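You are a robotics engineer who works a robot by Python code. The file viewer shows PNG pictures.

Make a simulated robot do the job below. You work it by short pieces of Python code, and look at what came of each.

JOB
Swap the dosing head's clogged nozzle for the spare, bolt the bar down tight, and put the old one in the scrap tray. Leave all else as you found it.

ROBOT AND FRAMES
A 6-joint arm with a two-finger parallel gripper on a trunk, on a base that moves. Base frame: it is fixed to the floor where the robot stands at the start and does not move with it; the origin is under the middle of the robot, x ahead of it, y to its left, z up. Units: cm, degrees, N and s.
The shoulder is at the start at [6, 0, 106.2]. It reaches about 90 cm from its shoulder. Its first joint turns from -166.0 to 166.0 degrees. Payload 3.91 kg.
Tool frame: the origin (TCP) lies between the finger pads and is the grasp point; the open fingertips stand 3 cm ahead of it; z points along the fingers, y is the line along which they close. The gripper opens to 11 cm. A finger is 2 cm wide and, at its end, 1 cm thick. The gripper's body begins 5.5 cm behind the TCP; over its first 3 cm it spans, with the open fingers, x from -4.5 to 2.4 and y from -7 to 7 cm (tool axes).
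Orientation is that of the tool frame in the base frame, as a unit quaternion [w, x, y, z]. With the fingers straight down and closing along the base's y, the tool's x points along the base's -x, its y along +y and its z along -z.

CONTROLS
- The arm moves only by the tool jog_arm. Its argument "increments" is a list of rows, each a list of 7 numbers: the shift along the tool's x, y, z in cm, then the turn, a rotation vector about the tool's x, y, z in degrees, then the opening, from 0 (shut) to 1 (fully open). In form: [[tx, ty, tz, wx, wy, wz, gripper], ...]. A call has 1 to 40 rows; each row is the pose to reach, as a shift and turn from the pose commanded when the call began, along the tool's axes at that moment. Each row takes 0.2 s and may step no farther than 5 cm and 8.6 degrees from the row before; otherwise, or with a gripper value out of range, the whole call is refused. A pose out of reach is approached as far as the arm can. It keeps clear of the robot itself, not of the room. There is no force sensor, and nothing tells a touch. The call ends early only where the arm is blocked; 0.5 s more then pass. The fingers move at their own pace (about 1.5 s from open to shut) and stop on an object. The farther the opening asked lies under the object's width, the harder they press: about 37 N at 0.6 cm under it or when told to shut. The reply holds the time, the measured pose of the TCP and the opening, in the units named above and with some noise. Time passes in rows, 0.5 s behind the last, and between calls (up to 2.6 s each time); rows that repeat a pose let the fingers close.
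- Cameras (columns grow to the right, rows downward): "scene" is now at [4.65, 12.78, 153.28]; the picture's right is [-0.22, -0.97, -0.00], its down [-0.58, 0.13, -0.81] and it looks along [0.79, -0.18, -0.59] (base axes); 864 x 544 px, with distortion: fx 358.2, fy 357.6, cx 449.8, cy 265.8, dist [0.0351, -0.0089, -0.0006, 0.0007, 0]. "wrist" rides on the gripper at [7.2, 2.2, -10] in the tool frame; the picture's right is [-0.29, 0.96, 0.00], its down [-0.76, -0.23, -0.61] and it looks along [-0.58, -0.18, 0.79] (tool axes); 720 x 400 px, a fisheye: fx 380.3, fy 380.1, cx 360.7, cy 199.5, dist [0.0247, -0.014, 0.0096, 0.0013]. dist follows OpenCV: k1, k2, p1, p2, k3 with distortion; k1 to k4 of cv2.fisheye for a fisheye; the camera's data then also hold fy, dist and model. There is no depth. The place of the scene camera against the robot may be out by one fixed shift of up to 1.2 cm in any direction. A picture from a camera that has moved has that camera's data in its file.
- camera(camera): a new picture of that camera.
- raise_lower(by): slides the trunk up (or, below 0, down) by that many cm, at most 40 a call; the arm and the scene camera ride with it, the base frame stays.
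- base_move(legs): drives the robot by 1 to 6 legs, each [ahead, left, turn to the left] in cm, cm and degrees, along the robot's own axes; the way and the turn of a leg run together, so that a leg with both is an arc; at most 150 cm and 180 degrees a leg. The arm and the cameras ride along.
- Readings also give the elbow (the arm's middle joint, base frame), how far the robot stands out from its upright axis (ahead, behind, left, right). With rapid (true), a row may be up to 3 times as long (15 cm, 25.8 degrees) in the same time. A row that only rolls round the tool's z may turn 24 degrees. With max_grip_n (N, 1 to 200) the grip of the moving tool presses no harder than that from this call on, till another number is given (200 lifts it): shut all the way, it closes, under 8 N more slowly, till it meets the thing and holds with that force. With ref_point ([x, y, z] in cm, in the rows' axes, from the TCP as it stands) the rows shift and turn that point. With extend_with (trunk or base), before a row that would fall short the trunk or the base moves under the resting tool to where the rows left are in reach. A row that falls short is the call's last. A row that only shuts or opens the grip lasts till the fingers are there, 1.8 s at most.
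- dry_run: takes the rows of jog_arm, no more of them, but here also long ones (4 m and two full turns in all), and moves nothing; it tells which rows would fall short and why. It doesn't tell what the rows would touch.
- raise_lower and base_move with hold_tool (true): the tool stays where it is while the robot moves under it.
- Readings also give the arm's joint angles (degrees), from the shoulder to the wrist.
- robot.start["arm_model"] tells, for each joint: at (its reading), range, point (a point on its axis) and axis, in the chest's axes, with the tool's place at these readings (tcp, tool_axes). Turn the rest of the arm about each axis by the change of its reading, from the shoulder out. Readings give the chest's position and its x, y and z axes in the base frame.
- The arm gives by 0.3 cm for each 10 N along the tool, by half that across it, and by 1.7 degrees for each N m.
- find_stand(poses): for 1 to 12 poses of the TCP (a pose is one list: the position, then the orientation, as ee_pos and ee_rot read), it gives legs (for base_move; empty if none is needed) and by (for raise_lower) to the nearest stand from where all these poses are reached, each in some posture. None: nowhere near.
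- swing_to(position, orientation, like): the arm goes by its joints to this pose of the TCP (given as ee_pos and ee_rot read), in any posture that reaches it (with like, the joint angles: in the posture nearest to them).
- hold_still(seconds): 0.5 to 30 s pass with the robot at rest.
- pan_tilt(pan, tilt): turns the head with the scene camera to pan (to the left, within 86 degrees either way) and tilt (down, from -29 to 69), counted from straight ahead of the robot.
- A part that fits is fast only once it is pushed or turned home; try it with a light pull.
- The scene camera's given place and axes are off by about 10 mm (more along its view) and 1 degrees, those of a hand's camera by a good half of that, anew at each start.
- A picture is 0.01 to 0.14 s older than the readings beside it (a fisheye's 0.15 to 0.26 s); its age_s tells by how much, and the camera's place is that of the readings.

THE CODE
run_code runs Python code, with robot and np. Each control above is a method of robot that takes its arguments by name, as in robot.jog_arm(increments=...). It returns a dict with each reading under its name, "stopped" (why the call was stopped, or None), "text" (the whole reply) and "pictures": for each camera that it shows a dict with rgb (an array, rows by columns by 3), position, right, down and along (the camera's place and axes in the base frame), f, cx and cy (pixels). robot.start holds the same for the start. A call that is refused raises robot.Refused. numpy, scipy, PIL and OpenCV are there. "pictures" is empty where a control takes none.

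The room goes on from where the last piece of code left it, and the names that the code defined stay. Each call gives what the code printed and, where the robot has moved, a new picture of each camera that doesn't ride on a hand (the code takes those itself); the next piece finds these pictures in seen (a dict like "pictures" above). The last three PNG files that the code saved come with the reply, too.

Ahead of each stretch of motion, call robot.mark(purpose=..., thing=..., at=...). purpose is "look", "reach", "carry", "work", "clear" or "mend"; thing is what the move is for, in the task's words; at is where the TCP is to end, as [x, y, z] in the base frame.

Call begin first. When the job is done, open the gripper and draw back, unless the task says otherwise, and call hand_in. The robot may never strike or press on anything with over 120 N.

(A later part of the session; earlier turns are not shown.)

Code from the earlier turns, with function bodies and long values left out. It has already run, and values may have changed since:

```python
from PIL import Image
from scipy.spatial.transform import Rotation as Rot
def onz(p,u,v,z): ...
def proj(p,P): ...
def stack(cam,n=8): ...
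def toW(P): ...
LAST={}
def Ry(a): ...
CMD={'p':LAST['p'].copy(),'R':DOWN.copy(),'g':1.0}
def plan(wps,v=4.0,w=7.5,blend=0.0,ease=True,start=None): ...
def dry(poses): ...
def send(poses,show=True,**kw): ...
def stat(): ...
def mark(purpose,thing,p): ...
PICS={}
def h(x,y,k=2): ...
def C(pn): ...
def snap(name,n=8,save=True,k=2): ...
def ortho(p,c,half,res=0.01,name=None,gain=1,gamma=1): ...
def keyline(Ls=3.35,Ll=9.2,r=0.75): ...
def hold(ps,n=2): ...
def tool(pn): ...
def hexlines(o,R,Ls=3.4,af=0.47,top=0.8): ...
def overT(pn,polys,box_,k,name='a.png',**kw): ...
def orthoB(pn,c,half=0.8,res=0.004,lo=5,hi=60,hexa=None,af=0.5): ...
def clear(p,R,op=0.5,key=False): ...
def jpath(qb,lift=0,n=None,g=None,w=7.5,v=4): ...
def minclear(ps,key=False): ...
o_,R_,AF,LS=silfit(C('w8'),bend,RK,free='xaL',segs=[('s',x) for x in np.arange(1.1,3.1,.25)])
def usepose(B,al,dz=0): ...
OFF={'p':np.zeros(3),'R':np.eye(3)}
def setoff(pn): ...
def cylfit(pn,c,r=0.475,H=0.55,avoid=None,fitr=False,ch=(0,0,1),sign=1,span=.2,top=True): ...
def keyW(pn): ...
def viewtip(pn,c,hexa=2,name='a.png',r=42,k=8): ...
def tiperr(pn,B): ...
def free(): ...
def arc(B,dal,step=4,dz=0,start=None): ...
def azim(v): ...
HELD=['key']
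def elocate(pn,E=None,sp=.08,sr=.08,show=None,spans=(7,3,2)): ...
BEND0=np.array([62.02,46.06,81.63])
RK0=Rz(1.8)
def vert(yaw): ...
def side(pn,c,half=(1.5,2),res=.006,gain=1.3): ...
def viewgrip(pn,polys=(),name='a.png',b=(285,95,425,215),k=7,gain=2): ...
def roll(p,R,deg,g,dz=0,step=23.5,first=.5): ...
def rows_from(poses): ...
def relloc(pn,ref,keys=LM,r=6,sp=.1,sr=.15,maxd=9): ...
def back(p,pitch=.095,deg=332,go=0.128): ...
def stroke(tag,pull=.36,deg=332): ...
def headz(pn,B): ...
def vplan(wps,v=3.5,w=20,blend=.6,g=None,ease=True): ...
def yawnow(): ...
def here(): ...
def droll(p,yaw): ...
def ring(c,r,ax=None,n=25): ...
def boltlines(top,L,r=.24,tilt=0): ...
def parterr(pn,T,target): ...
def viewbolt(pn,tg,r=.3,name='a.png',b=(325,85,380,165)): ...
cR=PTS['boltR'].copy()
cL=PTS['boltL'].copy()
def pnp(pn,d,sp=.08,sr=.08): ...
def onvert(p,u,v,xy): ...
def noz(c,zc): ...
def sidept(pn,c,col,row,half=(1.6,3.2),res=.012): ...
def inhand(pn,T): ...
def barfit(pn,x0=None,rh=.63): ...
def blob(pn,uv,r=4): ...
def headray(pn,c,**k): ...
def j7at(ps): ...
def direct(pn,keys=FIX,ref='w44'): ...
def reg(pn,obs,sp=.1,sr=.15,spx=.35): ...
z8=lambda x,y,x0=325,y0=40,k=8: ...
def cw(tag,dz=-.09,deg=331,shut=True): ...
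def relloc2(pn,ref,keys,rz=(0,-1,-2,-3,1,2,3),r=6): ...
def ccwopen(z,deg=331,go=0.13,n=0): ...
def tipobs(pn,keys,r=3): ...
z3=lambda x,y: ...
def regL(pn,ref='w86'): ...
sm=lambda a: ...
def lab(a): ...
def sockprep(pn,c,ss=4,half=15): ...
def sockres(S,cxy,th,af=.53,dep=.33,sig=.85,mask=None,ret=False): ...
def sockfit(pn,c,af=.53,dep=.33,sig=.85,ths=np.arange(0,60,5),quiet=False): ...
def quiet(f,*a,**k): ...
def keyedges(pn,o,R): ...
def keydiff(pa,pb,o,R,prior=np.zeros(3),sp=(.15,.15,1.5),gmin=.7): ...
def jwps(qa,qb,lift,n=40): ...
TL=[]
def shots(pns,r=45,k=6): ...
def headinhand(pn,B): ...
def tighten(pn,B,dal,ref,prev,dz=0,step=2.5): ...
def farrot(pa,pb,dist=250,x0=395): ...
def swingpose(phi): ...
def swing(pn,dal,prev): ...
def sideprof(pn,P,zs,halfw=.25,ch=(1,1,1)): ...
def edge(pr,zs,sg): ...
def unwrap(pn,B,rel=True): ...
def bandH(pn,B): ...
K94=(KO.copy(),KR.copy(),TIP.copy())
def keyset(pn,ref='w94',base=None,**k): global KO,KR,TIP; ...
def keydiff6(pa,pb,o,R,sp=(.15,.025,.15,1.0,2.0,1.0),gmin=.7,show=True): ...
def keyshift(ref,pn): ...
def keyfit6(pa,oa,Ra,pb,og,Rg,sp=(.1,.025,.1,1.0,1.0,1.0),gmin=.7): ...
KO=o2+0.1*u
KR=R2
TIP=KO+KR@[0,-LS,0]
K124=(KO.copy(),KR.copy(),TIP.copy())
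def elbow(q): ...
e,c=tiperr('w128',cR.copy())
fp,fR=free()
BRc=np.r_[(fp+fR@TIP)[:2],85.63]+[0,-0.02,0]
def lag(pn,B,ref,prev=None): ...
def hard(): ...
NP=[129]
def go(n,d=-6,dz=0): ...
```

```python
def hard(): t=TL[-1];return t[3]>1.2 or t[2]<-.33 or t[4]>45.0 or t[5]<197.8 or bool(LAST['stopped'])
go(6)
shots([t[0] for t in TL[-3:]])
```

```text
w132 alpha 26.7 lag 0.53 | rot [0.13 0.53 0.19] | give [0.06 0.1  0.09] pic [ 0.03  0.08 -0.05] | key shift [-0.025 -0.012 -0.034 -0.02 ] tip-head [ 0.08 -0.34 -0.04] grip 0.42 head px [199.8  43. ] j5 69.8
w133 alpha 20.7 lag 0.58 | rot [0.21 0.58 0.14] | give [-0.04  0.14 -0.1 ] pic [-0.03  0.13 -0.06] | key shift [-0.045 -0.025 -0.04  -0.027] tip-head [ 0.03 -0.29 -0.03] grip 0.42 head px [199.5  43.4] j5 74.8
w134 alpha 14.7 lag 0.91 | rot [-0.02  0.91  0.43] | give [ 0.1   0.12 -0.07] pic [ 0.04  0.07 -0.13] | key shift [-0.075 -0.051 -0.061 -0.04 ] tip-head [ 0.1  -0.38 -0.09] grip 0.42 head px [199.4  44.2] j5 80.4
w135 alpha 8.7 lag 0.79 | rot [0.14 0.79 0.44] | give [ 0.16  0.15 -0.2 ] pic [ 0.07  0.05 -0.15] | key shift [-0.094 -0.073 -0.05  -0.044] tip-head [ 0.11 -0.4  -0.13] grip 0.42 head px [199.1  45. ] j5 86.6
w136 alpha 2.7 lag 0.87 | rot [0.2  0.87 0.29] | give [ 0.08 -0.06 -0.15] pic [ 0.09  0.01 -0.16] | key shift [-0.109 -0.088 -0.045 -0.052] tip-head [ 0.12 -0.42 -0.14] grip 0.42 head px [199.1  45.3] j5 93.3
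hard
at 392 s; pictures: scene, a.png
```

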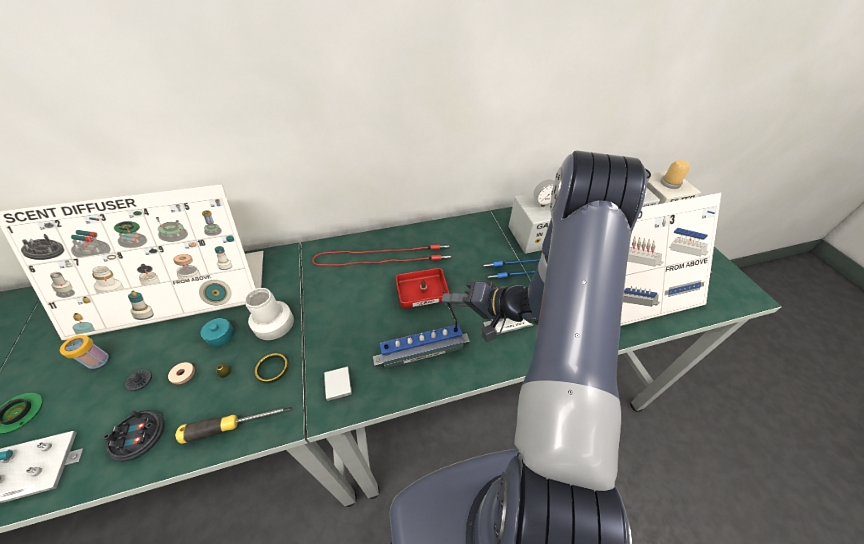

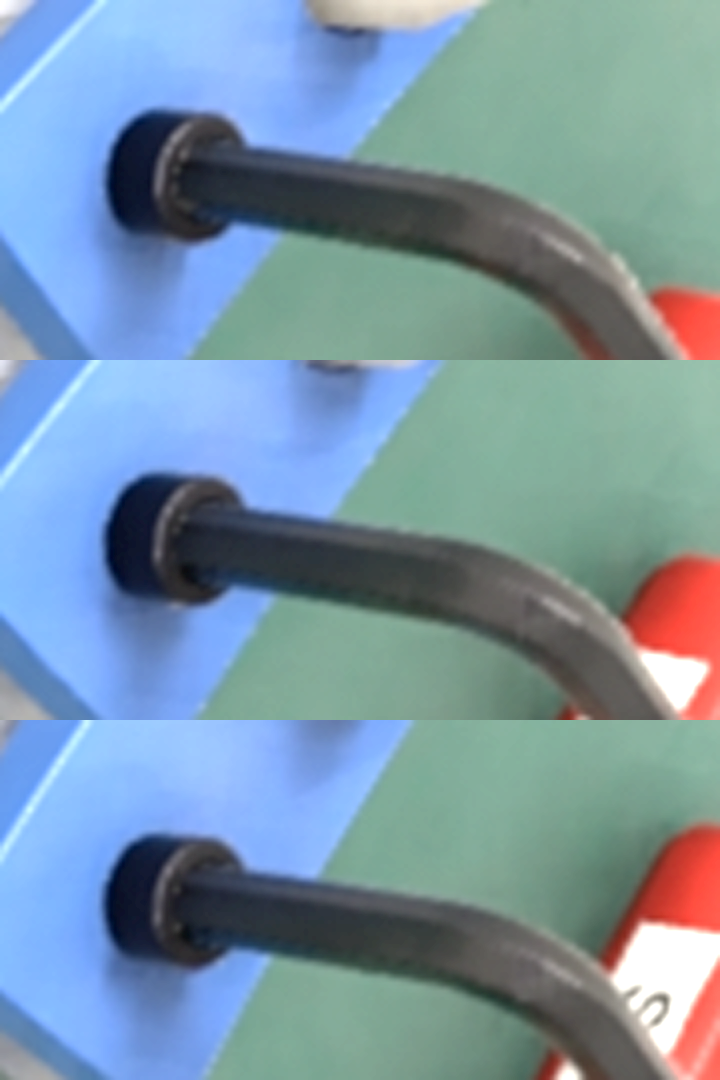

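```python
def hard(): t=TL[-1];return t[3]>1.3 or t[2]<-.38 or t[4]-TL[-2][4]>1.8 or t[4]>50 or t[5]<196.5 or bool(LAST['stopped'])
go(8)
shots([t[0] for t in TL[-3:]])
```

```text
w137 alpha -3.3 lag 0.83 | rot [0.09 0.83 0.44] | give [ 0.16  0.03 -0.12] pic [ 0.1   0.02 -0.17] | key shift [-0.117 -0.096 -0.063 -0.058] tip-head [ 0.13 -0.43 -0.16] grip 0.42 head px [199.   45.6] j5 100.6
w138 alpha -9.3 lag 0.78 | rot [0.3  0.78 0.37] | give [ 0.15  0.02 -0.13] pic [ 0.11  0.01 -0.17] | key shift [-0.136 -0.113 -0.099 -0.065] tip-head [ 0.13 -0.43 -0.17] grip 0.43 head px [198.7  46.1] j5 108.4
w139 alpha -15.3 lag 0.77 | rot [0.27 0.77 0.46] | give [ 0.18  0.17 -0.22] pic [ 0.09  0.06 -0.19] | key shift [-0.139 -0.115 -0.092 -0.056] tip-head [ 0.1  -0.4  -0.16] grip 0.42 head px [198.7  46.2] j5 116.5
w140 alpha -21.3 lag 0.88 | rot [0.32 0.88 0.41] | give [ 0.08  0.03 -0.24] pic [ 0.09  0.04 -0.22] | key shift [-0.142 -0.12  -0.093 -0.056] tip-head [ 0.1  -0.4  -0.17] grip 0.42 head px [198.6  46.4] j5 124.6
w141 alpha -27.3 lag 0.96 | rot [0.37 0.96 0.41] | give [ 0.13  0.   -0.27] pic [ 0.12  0.02 -0.24] | key shift [-0.149 -0.131 -0.1   -0.07 ] tip-head [ 0.12 -0.42 -0.19] grip 0.43 head px [198.4  46.7] j5 133.2
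w142 alpha -33.3 lag 0.95 | rot [0.19 0.95 0.58] | give [ 0.1   0.03 -0.16] pic [ 0.1   0.08 -0.24] | key shift [-0.154 -0.135 -0.112 -0.075] tip-head [ 0.1  -0.39 -0.18] grip 0.43 head px [198.2  46.9] j5 142.0
w143 alpha -39.3 lag 1.66 | rot [0.64 1.67 1.17] | give [ 0.06  0.11 -0.54] pic [ 0.01  0.23 -0.56] | key shift [ 0.088 -0.032  0.001 -0.135] tip-head [ 0.03 -0.3  -0.42] grip 0.43 head px [193.5  54.7] j5 150.4
hard
at 399 s; pictures: scene, a.png
```

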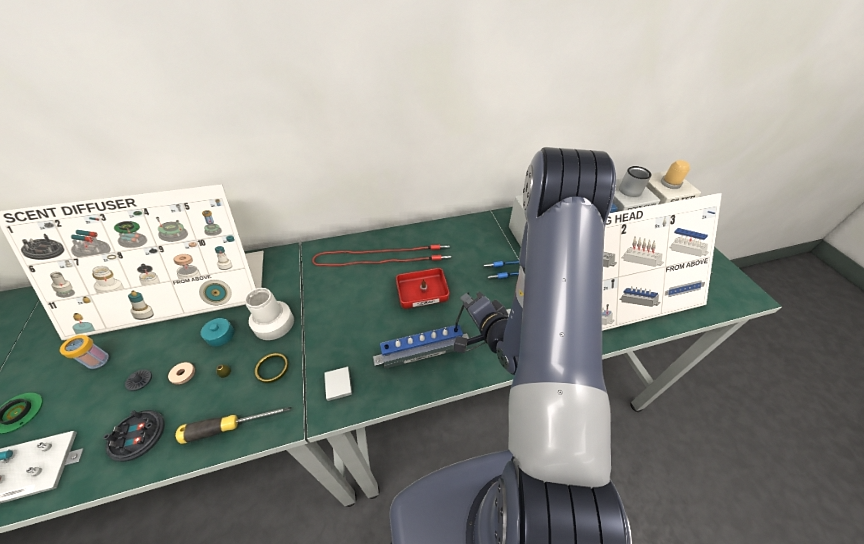

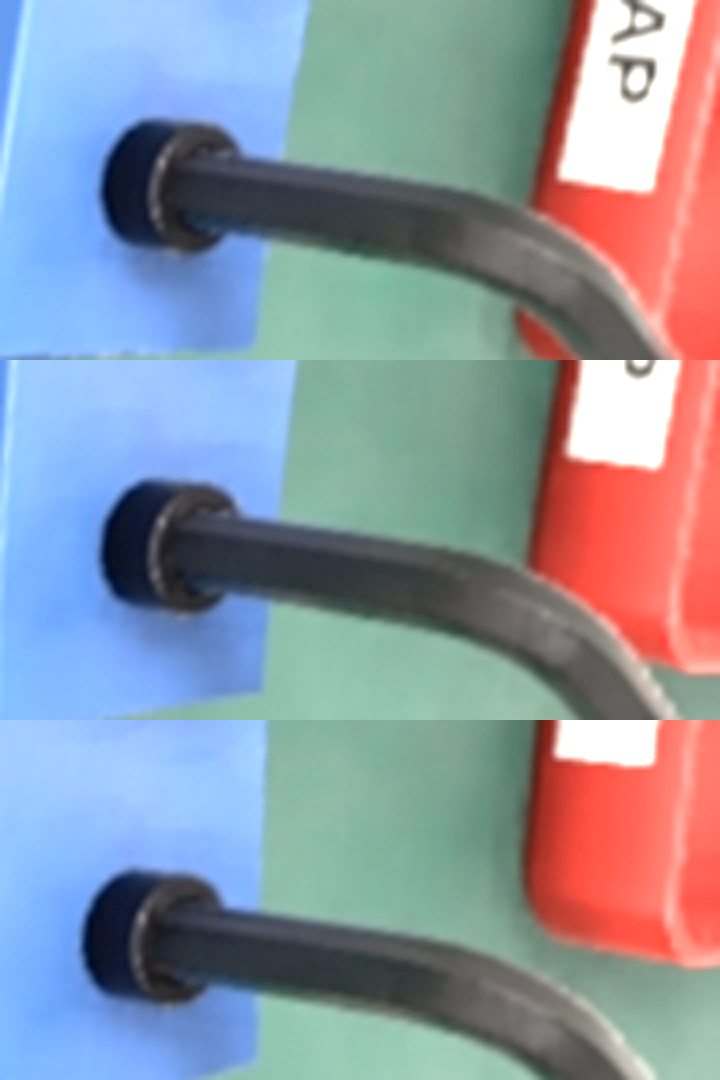

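```python
mark('clear','bolt',usepose(cR,-35,2)[0])
tp,tR=tool('w143');Rt=LAST['R'];ps=arc(BRc,3.0,step=1.5,start=(tp,Rt))
K=tR@KR;ps=[(p+K[:,2]*0.08+[0,0,-0.03],R,g) for p,R,g in ps]
send(hold(ps,2),show=False);snap('w144',save=False);lag('w144',BRc,'w128')
p=CMD['p'].copy()
if abs(TL[-1][3])<.6 and abs(TL[-1][2])<.25:
    send(hold(plan([(p+[0,0,.6],None,0,.35),(p+[0,0,1.8],None,0,.8)]),2));snap('w145')
    G=K124[0]+K124[1]@[6.85,0,0];Rd=Ry(4.3);og,Rg=G+Rd@(K124[0]-G),Rd@K124[1]
    o3,R3=keyfit6('w94',*K94[:2],'w145',og,Rg)
    tp,tR=tool('w144');c=headinhand('w144',BRc);print('in the socket, this tip was at',((tR@R3).T@(tp+tR@(o3+R3@[0,-LS,0])-c)).round(3),'grip pt',(o3+R3@[6.85,0,0]).round(2))
    overT('w145',[keyline(3.3)@R3.T+o3]+hexlines(o3,R3,3.3)[:1],(130,10,400,190),5,'a.png',gain=1.6,gamma=.8)
    quiet(elocate,'w145',sr=.04);c=quiet(cylfit,'w145',cR.copy(),H=.55);print(c,'key alpha',azim((tool('w145')[1]@R3)[:,0]))
    Image.fromarray(np.hstack([orthoB('w145',c,half=.6,res=.0025,lo=0,hi=40),orthoB('w145',c,half=.6,res=.0025,lo=0,hi=40,hexa=-30,af=.53)])).save('c.png')
```

```text
w144 alpha -34.7 lag 0.04 | rot [0.03 0.05 0.49] | give [ 0.12 -0.21  0.1 ] pic [ 0.08 -0.12  0.  ] | key shift [ 0.005 -0.123 -0.15  -0.099] tip-head [ 0.15 -0.51 -0.37] grip 0.4 head px [196.9  51.7] j5 146.1
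t 401.3 p [72.26 12.63 91.65] dp [-0.06  0.04  0.22] dR [-0.15 -0.05  0.06] grip 0.0 q [  20.4   61.3    0.   117.3  145.2   64.3 -109.8]
w145 n 5 50 50 shift [0.294 0.011 0.032] turn tool [ 2.88 -0.62  1.52] res 0.0119 tip vs guess (a,up,n) [-0.322  0.164 -0.382] TIP [ 6.702 -2.481 -0.808]
in the socket, this tip was at [-0.289 -0.074 -0.309] grip pt [0.3  0.1  2.38]
[68.56262255 16.62886557 85.624826  ] key alpha 327.1139527978963
at 402 s; pictures: scene, w145.png, a.png, c.png
```

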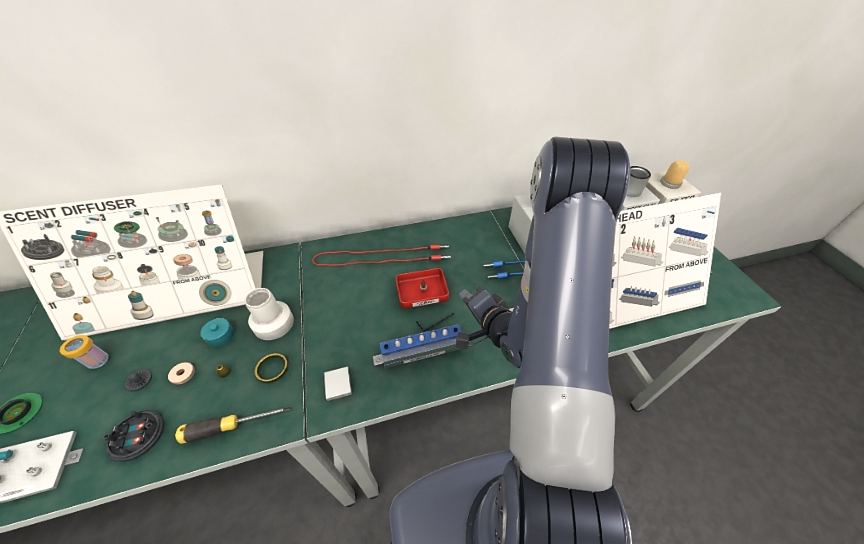

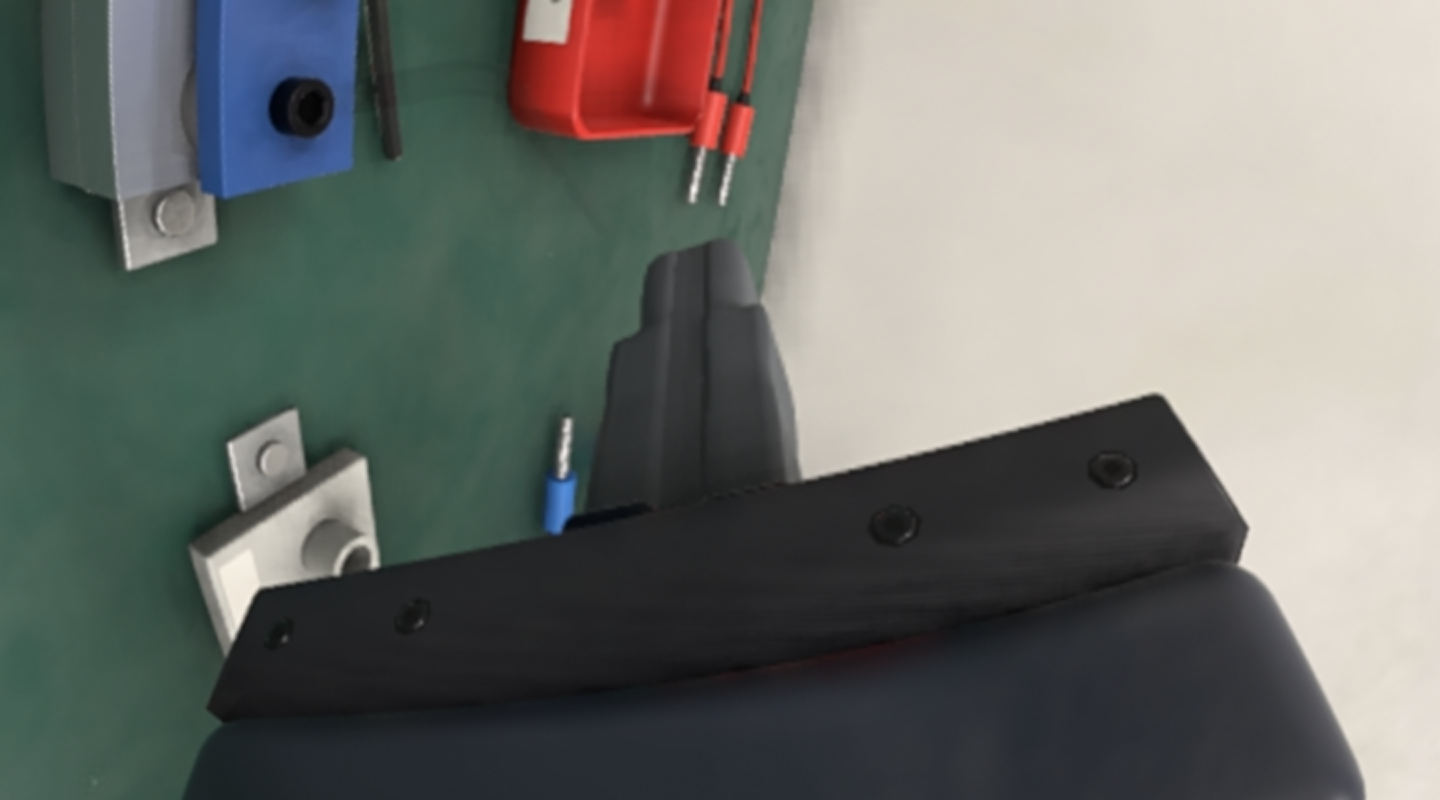

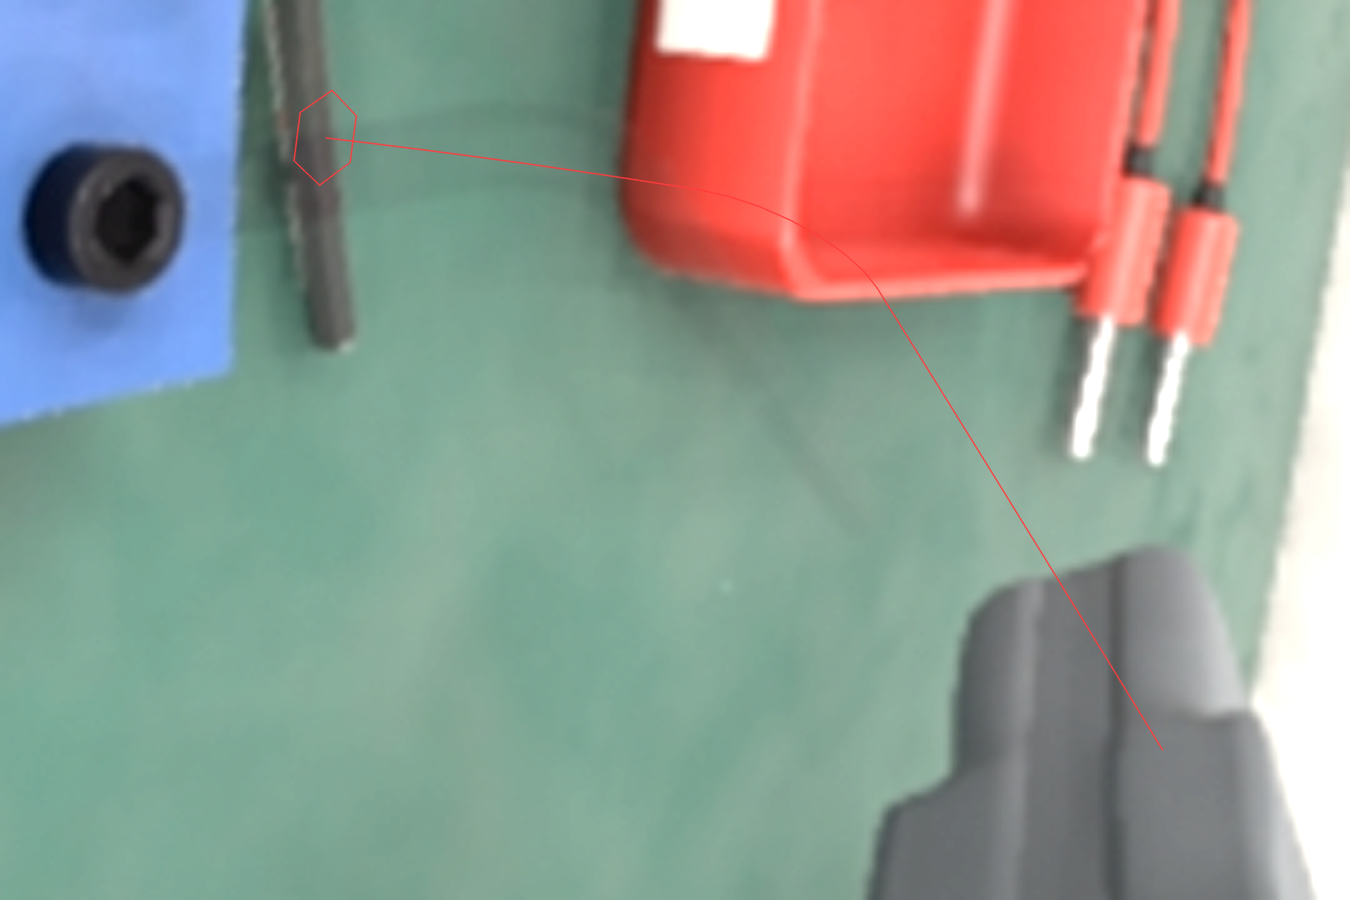

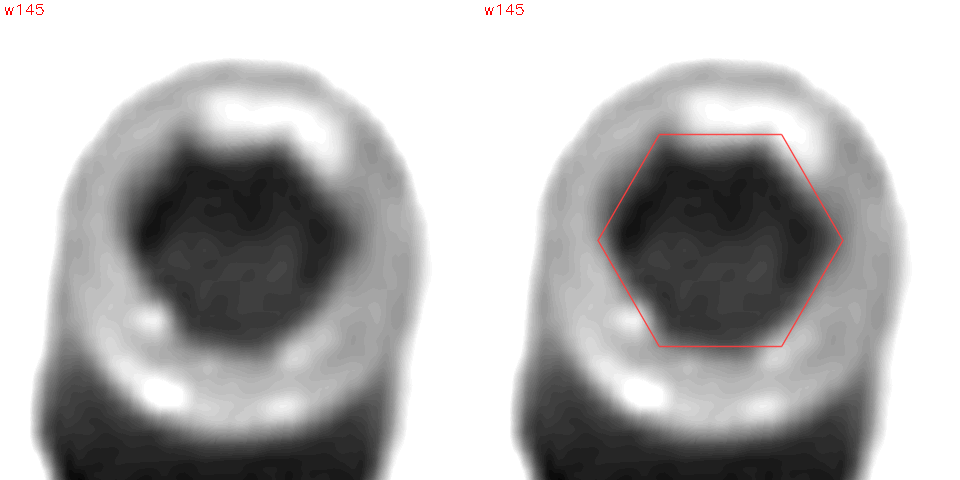

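```python
HELD[0]=None
import inspect
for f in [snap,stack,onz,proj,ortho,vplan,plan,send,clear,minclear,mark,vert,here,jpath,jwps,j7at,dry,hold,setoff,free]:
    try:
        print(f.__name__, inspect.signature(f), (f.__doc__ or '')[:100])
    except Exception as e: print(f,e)
r=snap('w146',4,True)
print(type(r))
stat()
```

```text
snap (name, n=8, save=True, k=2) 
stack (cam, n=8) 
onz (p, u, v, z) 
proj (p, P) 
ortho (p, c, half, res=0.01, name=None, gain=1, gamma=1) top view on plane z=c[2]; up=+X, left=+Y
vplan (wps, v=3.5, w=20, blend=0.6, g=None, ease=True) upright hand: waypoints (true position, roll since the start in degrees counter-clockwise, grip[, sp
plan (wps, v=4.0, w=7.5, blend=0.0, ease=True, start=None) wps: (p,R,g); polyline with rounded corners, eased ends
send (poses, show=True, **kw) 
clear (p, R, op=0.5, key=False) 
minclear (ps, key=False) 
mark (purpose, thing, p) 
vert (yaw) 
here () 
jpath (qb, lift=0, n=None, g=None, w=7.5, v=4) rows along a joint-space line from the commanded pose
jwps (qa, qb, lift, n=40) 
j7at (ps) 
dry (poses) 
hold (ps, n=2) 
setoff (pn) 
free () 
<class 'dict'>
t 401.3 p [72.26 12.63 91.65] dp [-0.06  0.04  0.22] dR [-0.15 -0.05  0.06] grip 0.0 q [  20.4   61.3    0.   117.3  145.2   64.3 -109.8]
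at 402 s; pictures: w146.png
```

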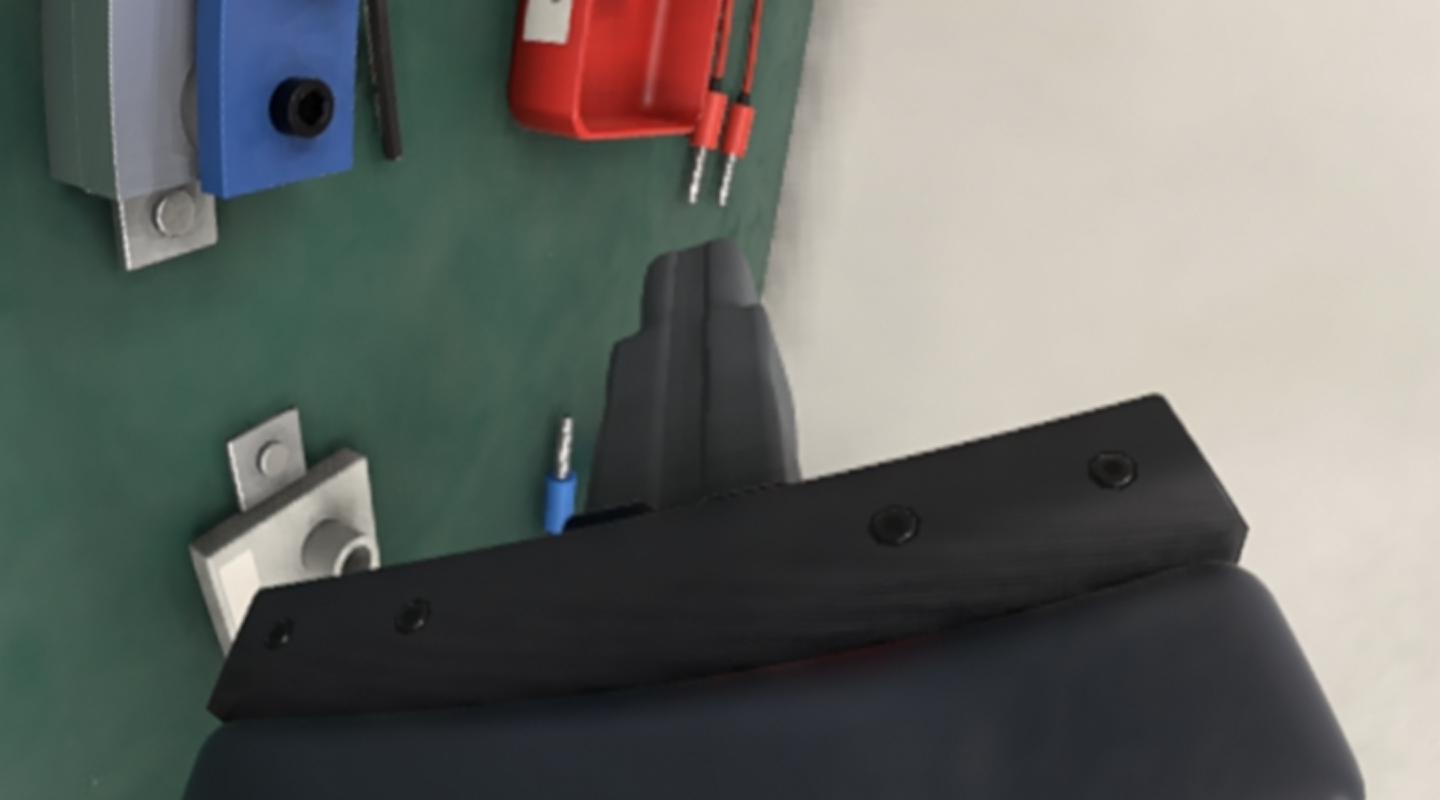

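```python
from PIL import Image
import cv2
S=stack('scene',12)
print(type(S), S.keys() if isinstance(S,dict) else '')
PICS['s146']=S
im=np.clip(S['rgb'],0,255).astype(np.uint8)
crop=im[270:390,360:520]
Image.fromarray(cv2.resize(crop,None,fx=8,fy=8,interpolation=cv2.INTER_CUBIC)).save('s146c.png')
Image.fromarray(cv2.resize(im,None,fx=1.6,fy=1.6,interpolation=cv2.INTER_CUBIC)).save('s146.png')
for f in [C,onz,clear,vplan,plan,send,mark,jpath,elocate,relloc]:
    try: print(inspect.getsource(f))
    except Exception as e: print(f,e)
```

```text
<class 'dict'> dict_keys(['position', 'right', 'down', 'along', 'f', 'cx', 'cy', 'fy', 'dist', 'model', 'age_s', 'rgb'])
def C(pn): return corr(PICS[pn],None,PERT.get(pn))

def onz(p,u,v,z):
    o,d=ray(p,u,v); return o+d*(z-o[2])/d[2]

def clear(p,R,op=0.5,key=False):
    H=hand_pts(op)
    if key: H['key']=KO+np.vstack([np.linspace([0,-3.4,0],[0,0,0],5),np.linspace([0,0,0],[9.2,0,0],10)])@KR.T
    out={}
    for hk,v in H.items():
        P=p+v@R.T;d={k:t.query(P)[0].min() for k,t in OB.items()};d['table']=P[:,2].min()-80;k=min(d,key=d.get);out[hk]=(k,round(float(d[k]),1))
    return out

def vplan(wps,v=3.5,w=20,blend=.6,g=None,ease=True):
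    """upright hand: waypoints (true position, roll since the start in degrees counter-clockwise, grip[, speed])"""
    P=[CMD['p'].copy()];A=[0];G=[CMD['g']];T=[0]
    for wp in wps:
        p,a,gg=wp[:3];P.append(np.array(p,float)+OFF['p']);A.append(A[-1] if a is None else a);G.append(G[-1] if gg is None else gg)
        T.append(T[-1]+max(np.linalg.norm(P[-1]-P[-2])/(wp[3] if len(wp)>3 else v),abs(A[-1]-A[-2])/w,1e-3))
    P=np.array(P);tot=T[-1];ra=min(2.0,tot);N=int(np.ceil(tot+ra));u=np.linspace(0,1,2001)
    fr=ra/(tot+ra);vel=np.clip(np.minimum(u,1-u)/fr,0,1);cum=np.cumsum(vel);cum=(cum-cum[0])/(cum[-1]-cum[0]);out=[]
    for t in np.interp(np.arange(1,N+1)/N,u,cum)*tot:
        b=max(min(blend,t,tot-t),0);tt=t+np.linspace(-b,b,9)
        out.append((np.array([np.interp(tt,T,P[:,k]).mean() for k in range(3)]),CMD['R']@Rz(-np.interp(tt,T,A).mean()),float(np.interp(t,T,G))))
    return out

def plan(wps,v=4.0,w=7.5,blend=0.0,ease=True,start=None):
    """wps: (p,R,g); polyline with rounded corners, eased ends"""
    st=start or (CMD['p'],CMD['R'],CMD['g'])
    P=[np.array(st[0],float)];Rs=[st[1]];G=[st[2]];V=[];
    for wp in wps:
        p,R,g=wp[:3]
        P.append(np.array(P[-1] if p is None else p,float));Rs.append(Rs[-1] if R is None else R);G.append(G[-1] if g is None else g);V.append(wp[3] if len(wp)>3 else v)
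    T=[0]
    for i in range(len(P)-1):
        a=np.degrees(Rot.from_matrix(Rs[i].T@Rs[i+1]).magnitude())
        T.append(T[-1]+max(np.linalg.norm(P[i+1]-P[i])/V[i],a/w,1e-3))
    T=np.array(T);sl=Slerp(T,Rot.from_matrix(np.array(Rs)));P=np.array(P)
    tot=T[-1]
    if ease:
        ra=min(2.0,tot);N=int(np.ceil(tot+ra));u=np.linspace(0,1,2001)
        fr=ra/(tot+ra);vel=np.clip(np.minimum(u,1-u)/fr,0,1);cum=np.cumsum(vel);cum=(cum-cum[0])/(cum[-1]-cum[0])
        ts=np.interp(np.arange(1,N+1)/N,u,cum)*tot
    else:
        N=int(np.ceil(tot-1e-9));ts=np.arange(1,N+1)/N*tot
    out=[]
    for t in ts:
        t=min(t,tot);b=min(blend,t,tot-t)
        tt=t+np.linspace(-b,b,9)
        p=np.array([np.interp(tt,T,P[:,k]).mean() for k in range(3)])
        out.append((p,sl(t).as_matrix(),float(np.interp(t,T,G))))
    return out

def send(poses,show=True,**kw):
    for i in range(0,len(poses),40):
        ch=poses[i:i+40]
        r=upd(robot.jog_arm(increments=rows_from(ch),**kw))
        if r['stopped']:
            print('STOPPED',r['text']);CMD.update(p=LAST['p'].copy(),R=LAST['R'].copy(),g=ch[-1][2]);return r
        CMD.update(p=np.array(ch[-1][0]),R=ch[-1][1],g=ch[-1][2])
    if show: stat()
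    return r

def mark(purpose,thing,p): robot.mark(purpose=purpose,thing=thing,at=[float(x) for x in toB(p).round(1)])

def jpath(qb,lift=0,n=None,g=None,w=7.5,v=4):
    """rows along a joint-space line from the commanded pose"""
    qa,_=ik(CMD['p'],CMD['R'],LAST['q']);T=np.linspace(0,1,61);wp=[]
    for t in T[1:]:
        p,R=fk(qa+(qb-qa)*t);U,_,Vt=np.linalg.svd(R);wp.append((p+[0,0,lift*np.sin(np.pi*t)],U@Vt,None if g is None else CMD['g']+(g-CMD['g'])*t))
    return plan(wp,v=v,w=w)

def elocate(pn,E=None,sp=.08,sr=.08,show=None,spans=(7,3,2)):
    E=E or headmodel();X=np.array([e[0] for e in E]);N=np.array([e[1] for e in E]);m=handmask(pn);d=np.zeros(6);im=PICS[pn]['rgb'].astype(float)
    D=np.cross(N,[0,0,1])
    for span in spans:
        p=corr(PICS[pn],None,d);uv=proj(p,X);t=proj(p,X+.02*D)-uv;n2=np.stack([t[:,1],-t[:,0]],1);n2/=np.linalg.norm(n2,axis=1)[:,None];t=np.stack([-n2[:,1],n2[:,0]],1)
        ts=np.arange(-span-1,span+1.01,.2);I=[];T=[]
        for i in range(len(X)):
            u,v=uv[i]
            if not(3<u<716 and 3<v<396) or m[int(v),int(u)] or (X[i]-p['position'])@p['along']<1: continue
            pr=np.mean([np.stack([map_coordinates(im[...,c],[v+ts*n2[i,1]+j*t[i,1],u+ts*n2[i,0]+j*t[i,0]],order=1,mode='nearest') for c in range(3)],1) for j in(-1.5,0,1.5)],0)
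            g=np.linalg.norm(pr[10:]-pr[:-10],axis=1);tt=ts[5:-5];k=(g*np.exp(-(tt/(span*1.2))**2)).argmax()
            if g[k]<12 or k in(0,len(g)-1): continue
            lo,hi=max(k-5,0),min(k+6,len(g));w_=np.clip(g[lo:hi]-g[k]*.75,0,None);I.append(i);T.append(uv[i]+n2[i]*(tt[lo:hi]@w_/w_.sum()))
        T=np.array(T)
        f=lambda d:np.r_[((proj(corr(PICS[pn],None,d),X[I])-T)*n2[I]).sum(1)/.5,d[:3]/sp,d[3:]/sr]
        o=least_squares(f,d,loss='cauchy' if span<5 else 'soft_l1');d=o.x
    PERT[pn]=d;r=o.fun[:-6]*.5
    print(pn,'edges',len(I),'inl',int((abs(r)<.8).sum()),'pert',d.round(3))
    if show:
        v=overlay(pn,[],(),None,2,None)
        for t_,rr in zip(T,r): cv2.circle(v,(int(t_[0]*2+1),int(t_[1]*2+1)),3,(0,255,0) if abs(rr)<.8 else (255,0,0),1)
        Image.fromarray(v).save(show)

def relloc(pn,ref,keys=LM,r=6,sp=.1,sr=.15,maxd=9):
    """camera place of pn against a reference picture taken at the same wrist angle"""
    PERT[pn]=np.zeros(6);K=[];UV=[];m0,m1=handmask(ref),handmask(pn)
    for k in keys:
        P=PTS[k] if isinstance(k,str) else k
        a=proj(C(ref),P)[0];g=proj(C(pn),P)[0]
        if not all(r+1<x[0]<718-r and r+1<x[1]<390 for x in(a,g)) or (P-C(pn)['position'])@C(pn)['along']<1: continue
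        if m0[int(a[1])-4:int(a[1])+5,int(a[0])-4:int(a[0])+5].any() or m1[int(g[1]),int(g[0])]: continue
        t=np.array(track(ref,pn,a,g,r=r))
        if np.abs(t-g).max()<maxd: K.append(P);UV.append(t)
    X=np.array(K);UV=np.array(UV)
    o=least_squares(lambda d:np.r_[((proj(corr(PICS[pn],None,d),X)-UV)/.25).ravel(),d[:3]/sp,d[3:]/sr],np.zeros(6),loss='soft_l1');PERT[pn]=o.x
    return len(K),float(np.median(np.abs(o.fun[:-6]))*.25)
at 402 s; pictures: s146c.png, s146.png
```

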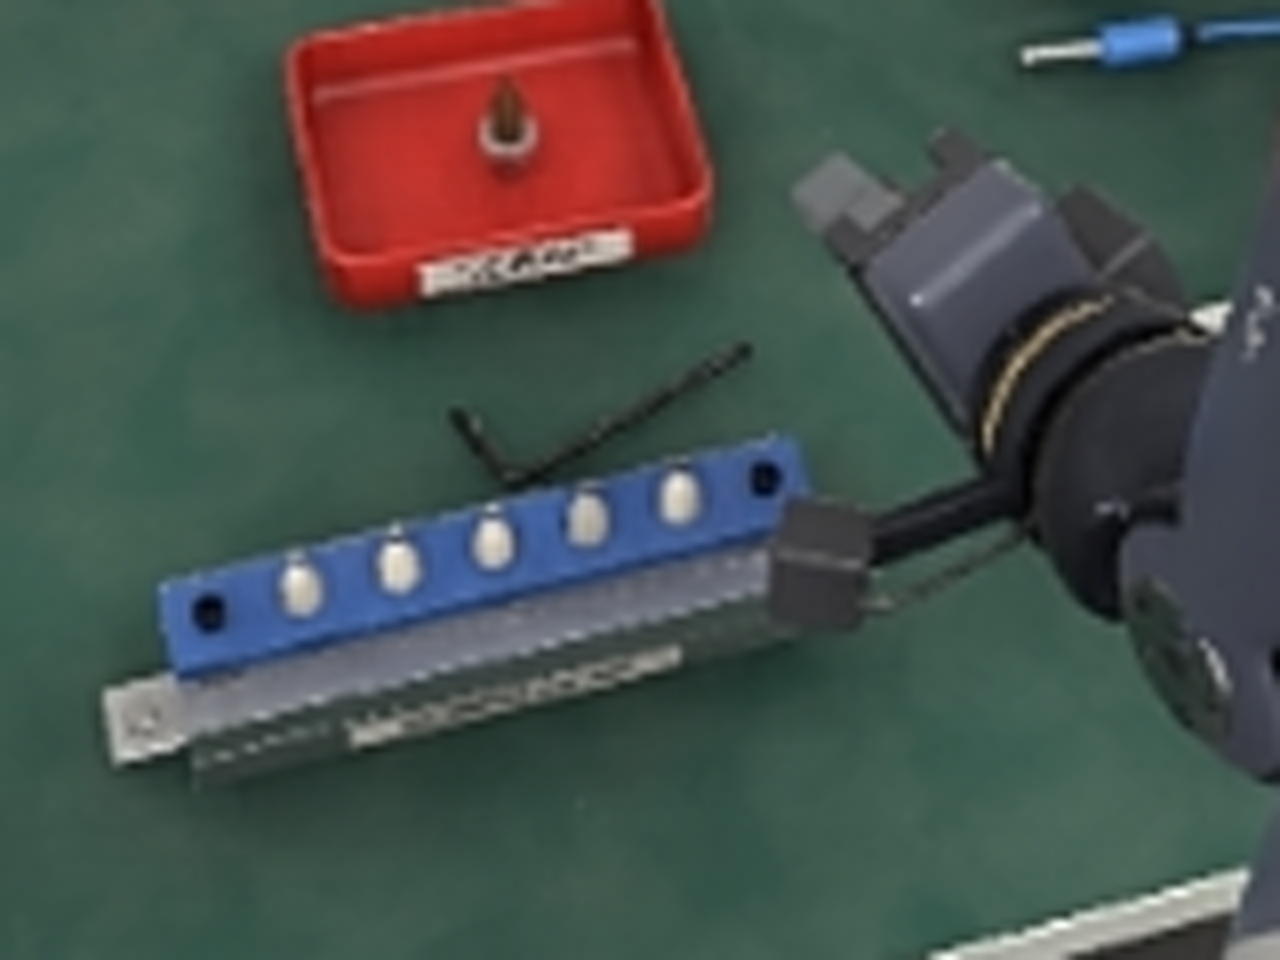

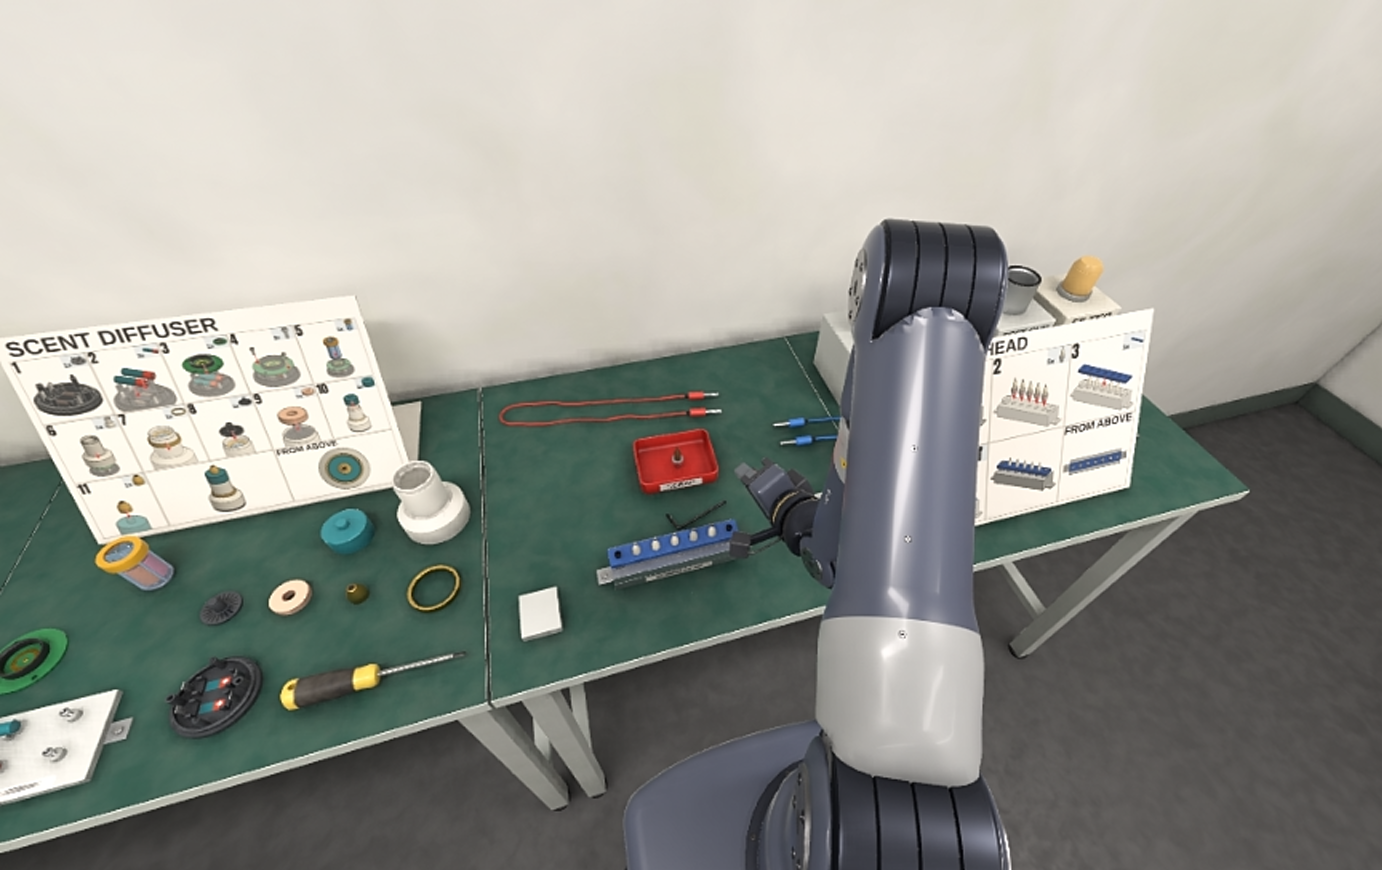

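```python
print(S['position'], C('w146')['position'])
def cp(x,y): return (360+(x+.5)/8-.5, 270+(y+.5)/8-.5)
for n,xy,z in [('end',(750,349),80.3),('bend',(510,480),80.3),('short',(457,413),80.3),('cL',(209,610),85.63),('cR',(766,477),85.63),('trayFL top',(330,260),82.5),('trayFR top',(708,205),82.5),('trayFL bot',(345,308),80.1),('trayFR bot',(703,243),80.1)]:
    print(n,onz(S,*cp(*xy),z).round(2))
print(cL,cR)
elocate('w146',show='e146.png')
c=C('w146')
for n,xy,z in [('end',(394,156),80.3),('mid',(376,0),80.3),('cR',(309,103),85.63),('tray FR bot',(520,122),80.1),('tray FR top',(580,135),82.5),('tray BR top',(700,130),82.5)]:
    print(n,onz(c,*h(*xy),z).round(2))
```

```text
[ 39.84   1.86 158.57] [60.52224213 17.87148591 95.89428598]
end [ 63.   -46.57  80.3 ]
bend [ 67.59 -38.7   80.3 ]
short [ 70.35 -40.12  80.3 ]
cL [ 71.26 -28.38  85.63]
cR [ 59.   -39.4   85.63]
trayFL top [ 76.18 -42.21  82.5 ]
trayFR top [ 66.14 -49.75  82.5 ]
trayFL bot [ 75.84 -42.14  80.1 ]
trayFR bot [ 66.4  -49.86  80.1 ]
[67.91208928 32.97816843 85.6250663 ] [68.53922765 16.62030651 85.624826  ]
w146 edges 19 inl 18 pert [ 0.016  0.045 -0.118 -0.013  0.017  0.005]
end [75.77 14.45 80.3 ]
mid [74.66 18.68 80.3 ]
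cR [68.51 16.72 85.63]
tray FR bot [81.83 15.07 80.1 ]
tray FR top [81.91 14.96 82.5 ]
tray BR top [91.66 14.85 82.5 ]
at 402 s; pictures: e146.png
```

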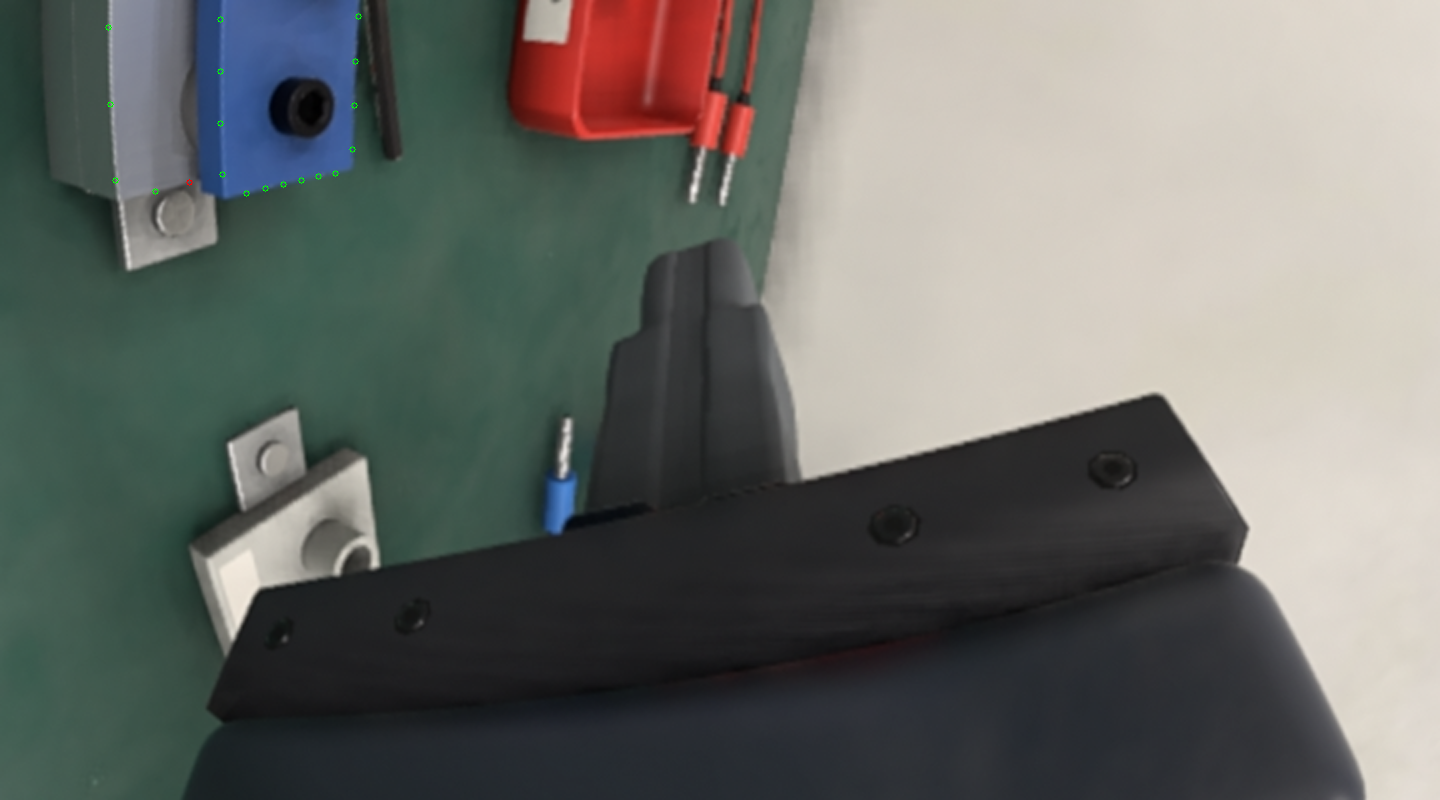

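```python
SW={}
for n,xy,z in [('end',(750,349),80.3),('bend',(510,480),80.3),('short',(457,413),80.3),('cL',(209,610),85.63),('cR',(766,477),85.63),('trayFL bot',(345,308),80.1),('trayFR bot',(703,243),80.1)]:
    SW[n]=toW(onz(S,*cp(*xy),z)); print(n,SW[n].round(2))
dL=cL-SW['cL'];dR=cR-SW['cR'];print(dL,dR)
d=(dL+dR)/2
for n in ['end','bend','short','trayFL bot','trayFR bot']: print(n,(SW[n]+d).round(2))
v=SW['end']-SW['bend'];print(np.degrees(np.arctan2(v[1],v[0])),np.linalg.norm(v))
v=SW['short']-SW['bend'];print(np.degrees(np.arctan2(v[1],v[0])),np.linalg.norm(v))
print(CMD['R'].round(3), BEND0, RK0.round(3), KO, KR)
print(OFF)
```

```text
end [76.71 15.93 80.3 ]
bend [73.9 24.6 80.3]
short [76.8  25.71 80.3 ]
cL [68.65 34.21 85.63]
cR [68.7  17.72 85.63]
trayFL bot [81.96 28.45 80.1 ]
trayFR bot [81.42 16.26 80.1 ]
[-0.7373589  -1.22729865 -0.0049337 ] [-0.15997166 -1.09827281 -0.005174  ]
end [76.26 14.77 80.29]
bend [73.45 23.43 80.29]
short [76.35 24.54 80.29]
trayFL bot [81.52 27.29 80.09]
trayFR bot [80.98 15.1  80.09]
-72.06211874069999 9.11210583205554
20.95723596948611 3.103410387696884
[[-0.365  0.296  0.883]
 [ 0.875  0.432  0.216]
 [-0.318  0.852 -0.417]] [62.02 46.06 81.63] [[ 1.    -0.031  0.   ]
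 [ 0.031  1.     0.   ]
 [ 0.     0.     1.   ]] [ 5.50121952 -0.03412391 -1.73963455] [[-0.80271344 -0.30779411 -0.51079734]
 [ 0.0176178   0.84390515 -0.53620305]
 [ 0.59610464 -0.43941652 -0.67199135]]
{'p': array([ 0.03,  0.1 , -0.03]), 'R': array([[ 0.99998782, -0.00349673, -0.00348454],
       [ 0.00348454,  0.99998782, -0.00349673],
       [ 0.00349673,  0.00348454,  0.99998782]])}
at 402 s; pictures: none, as the robot has not moved
```

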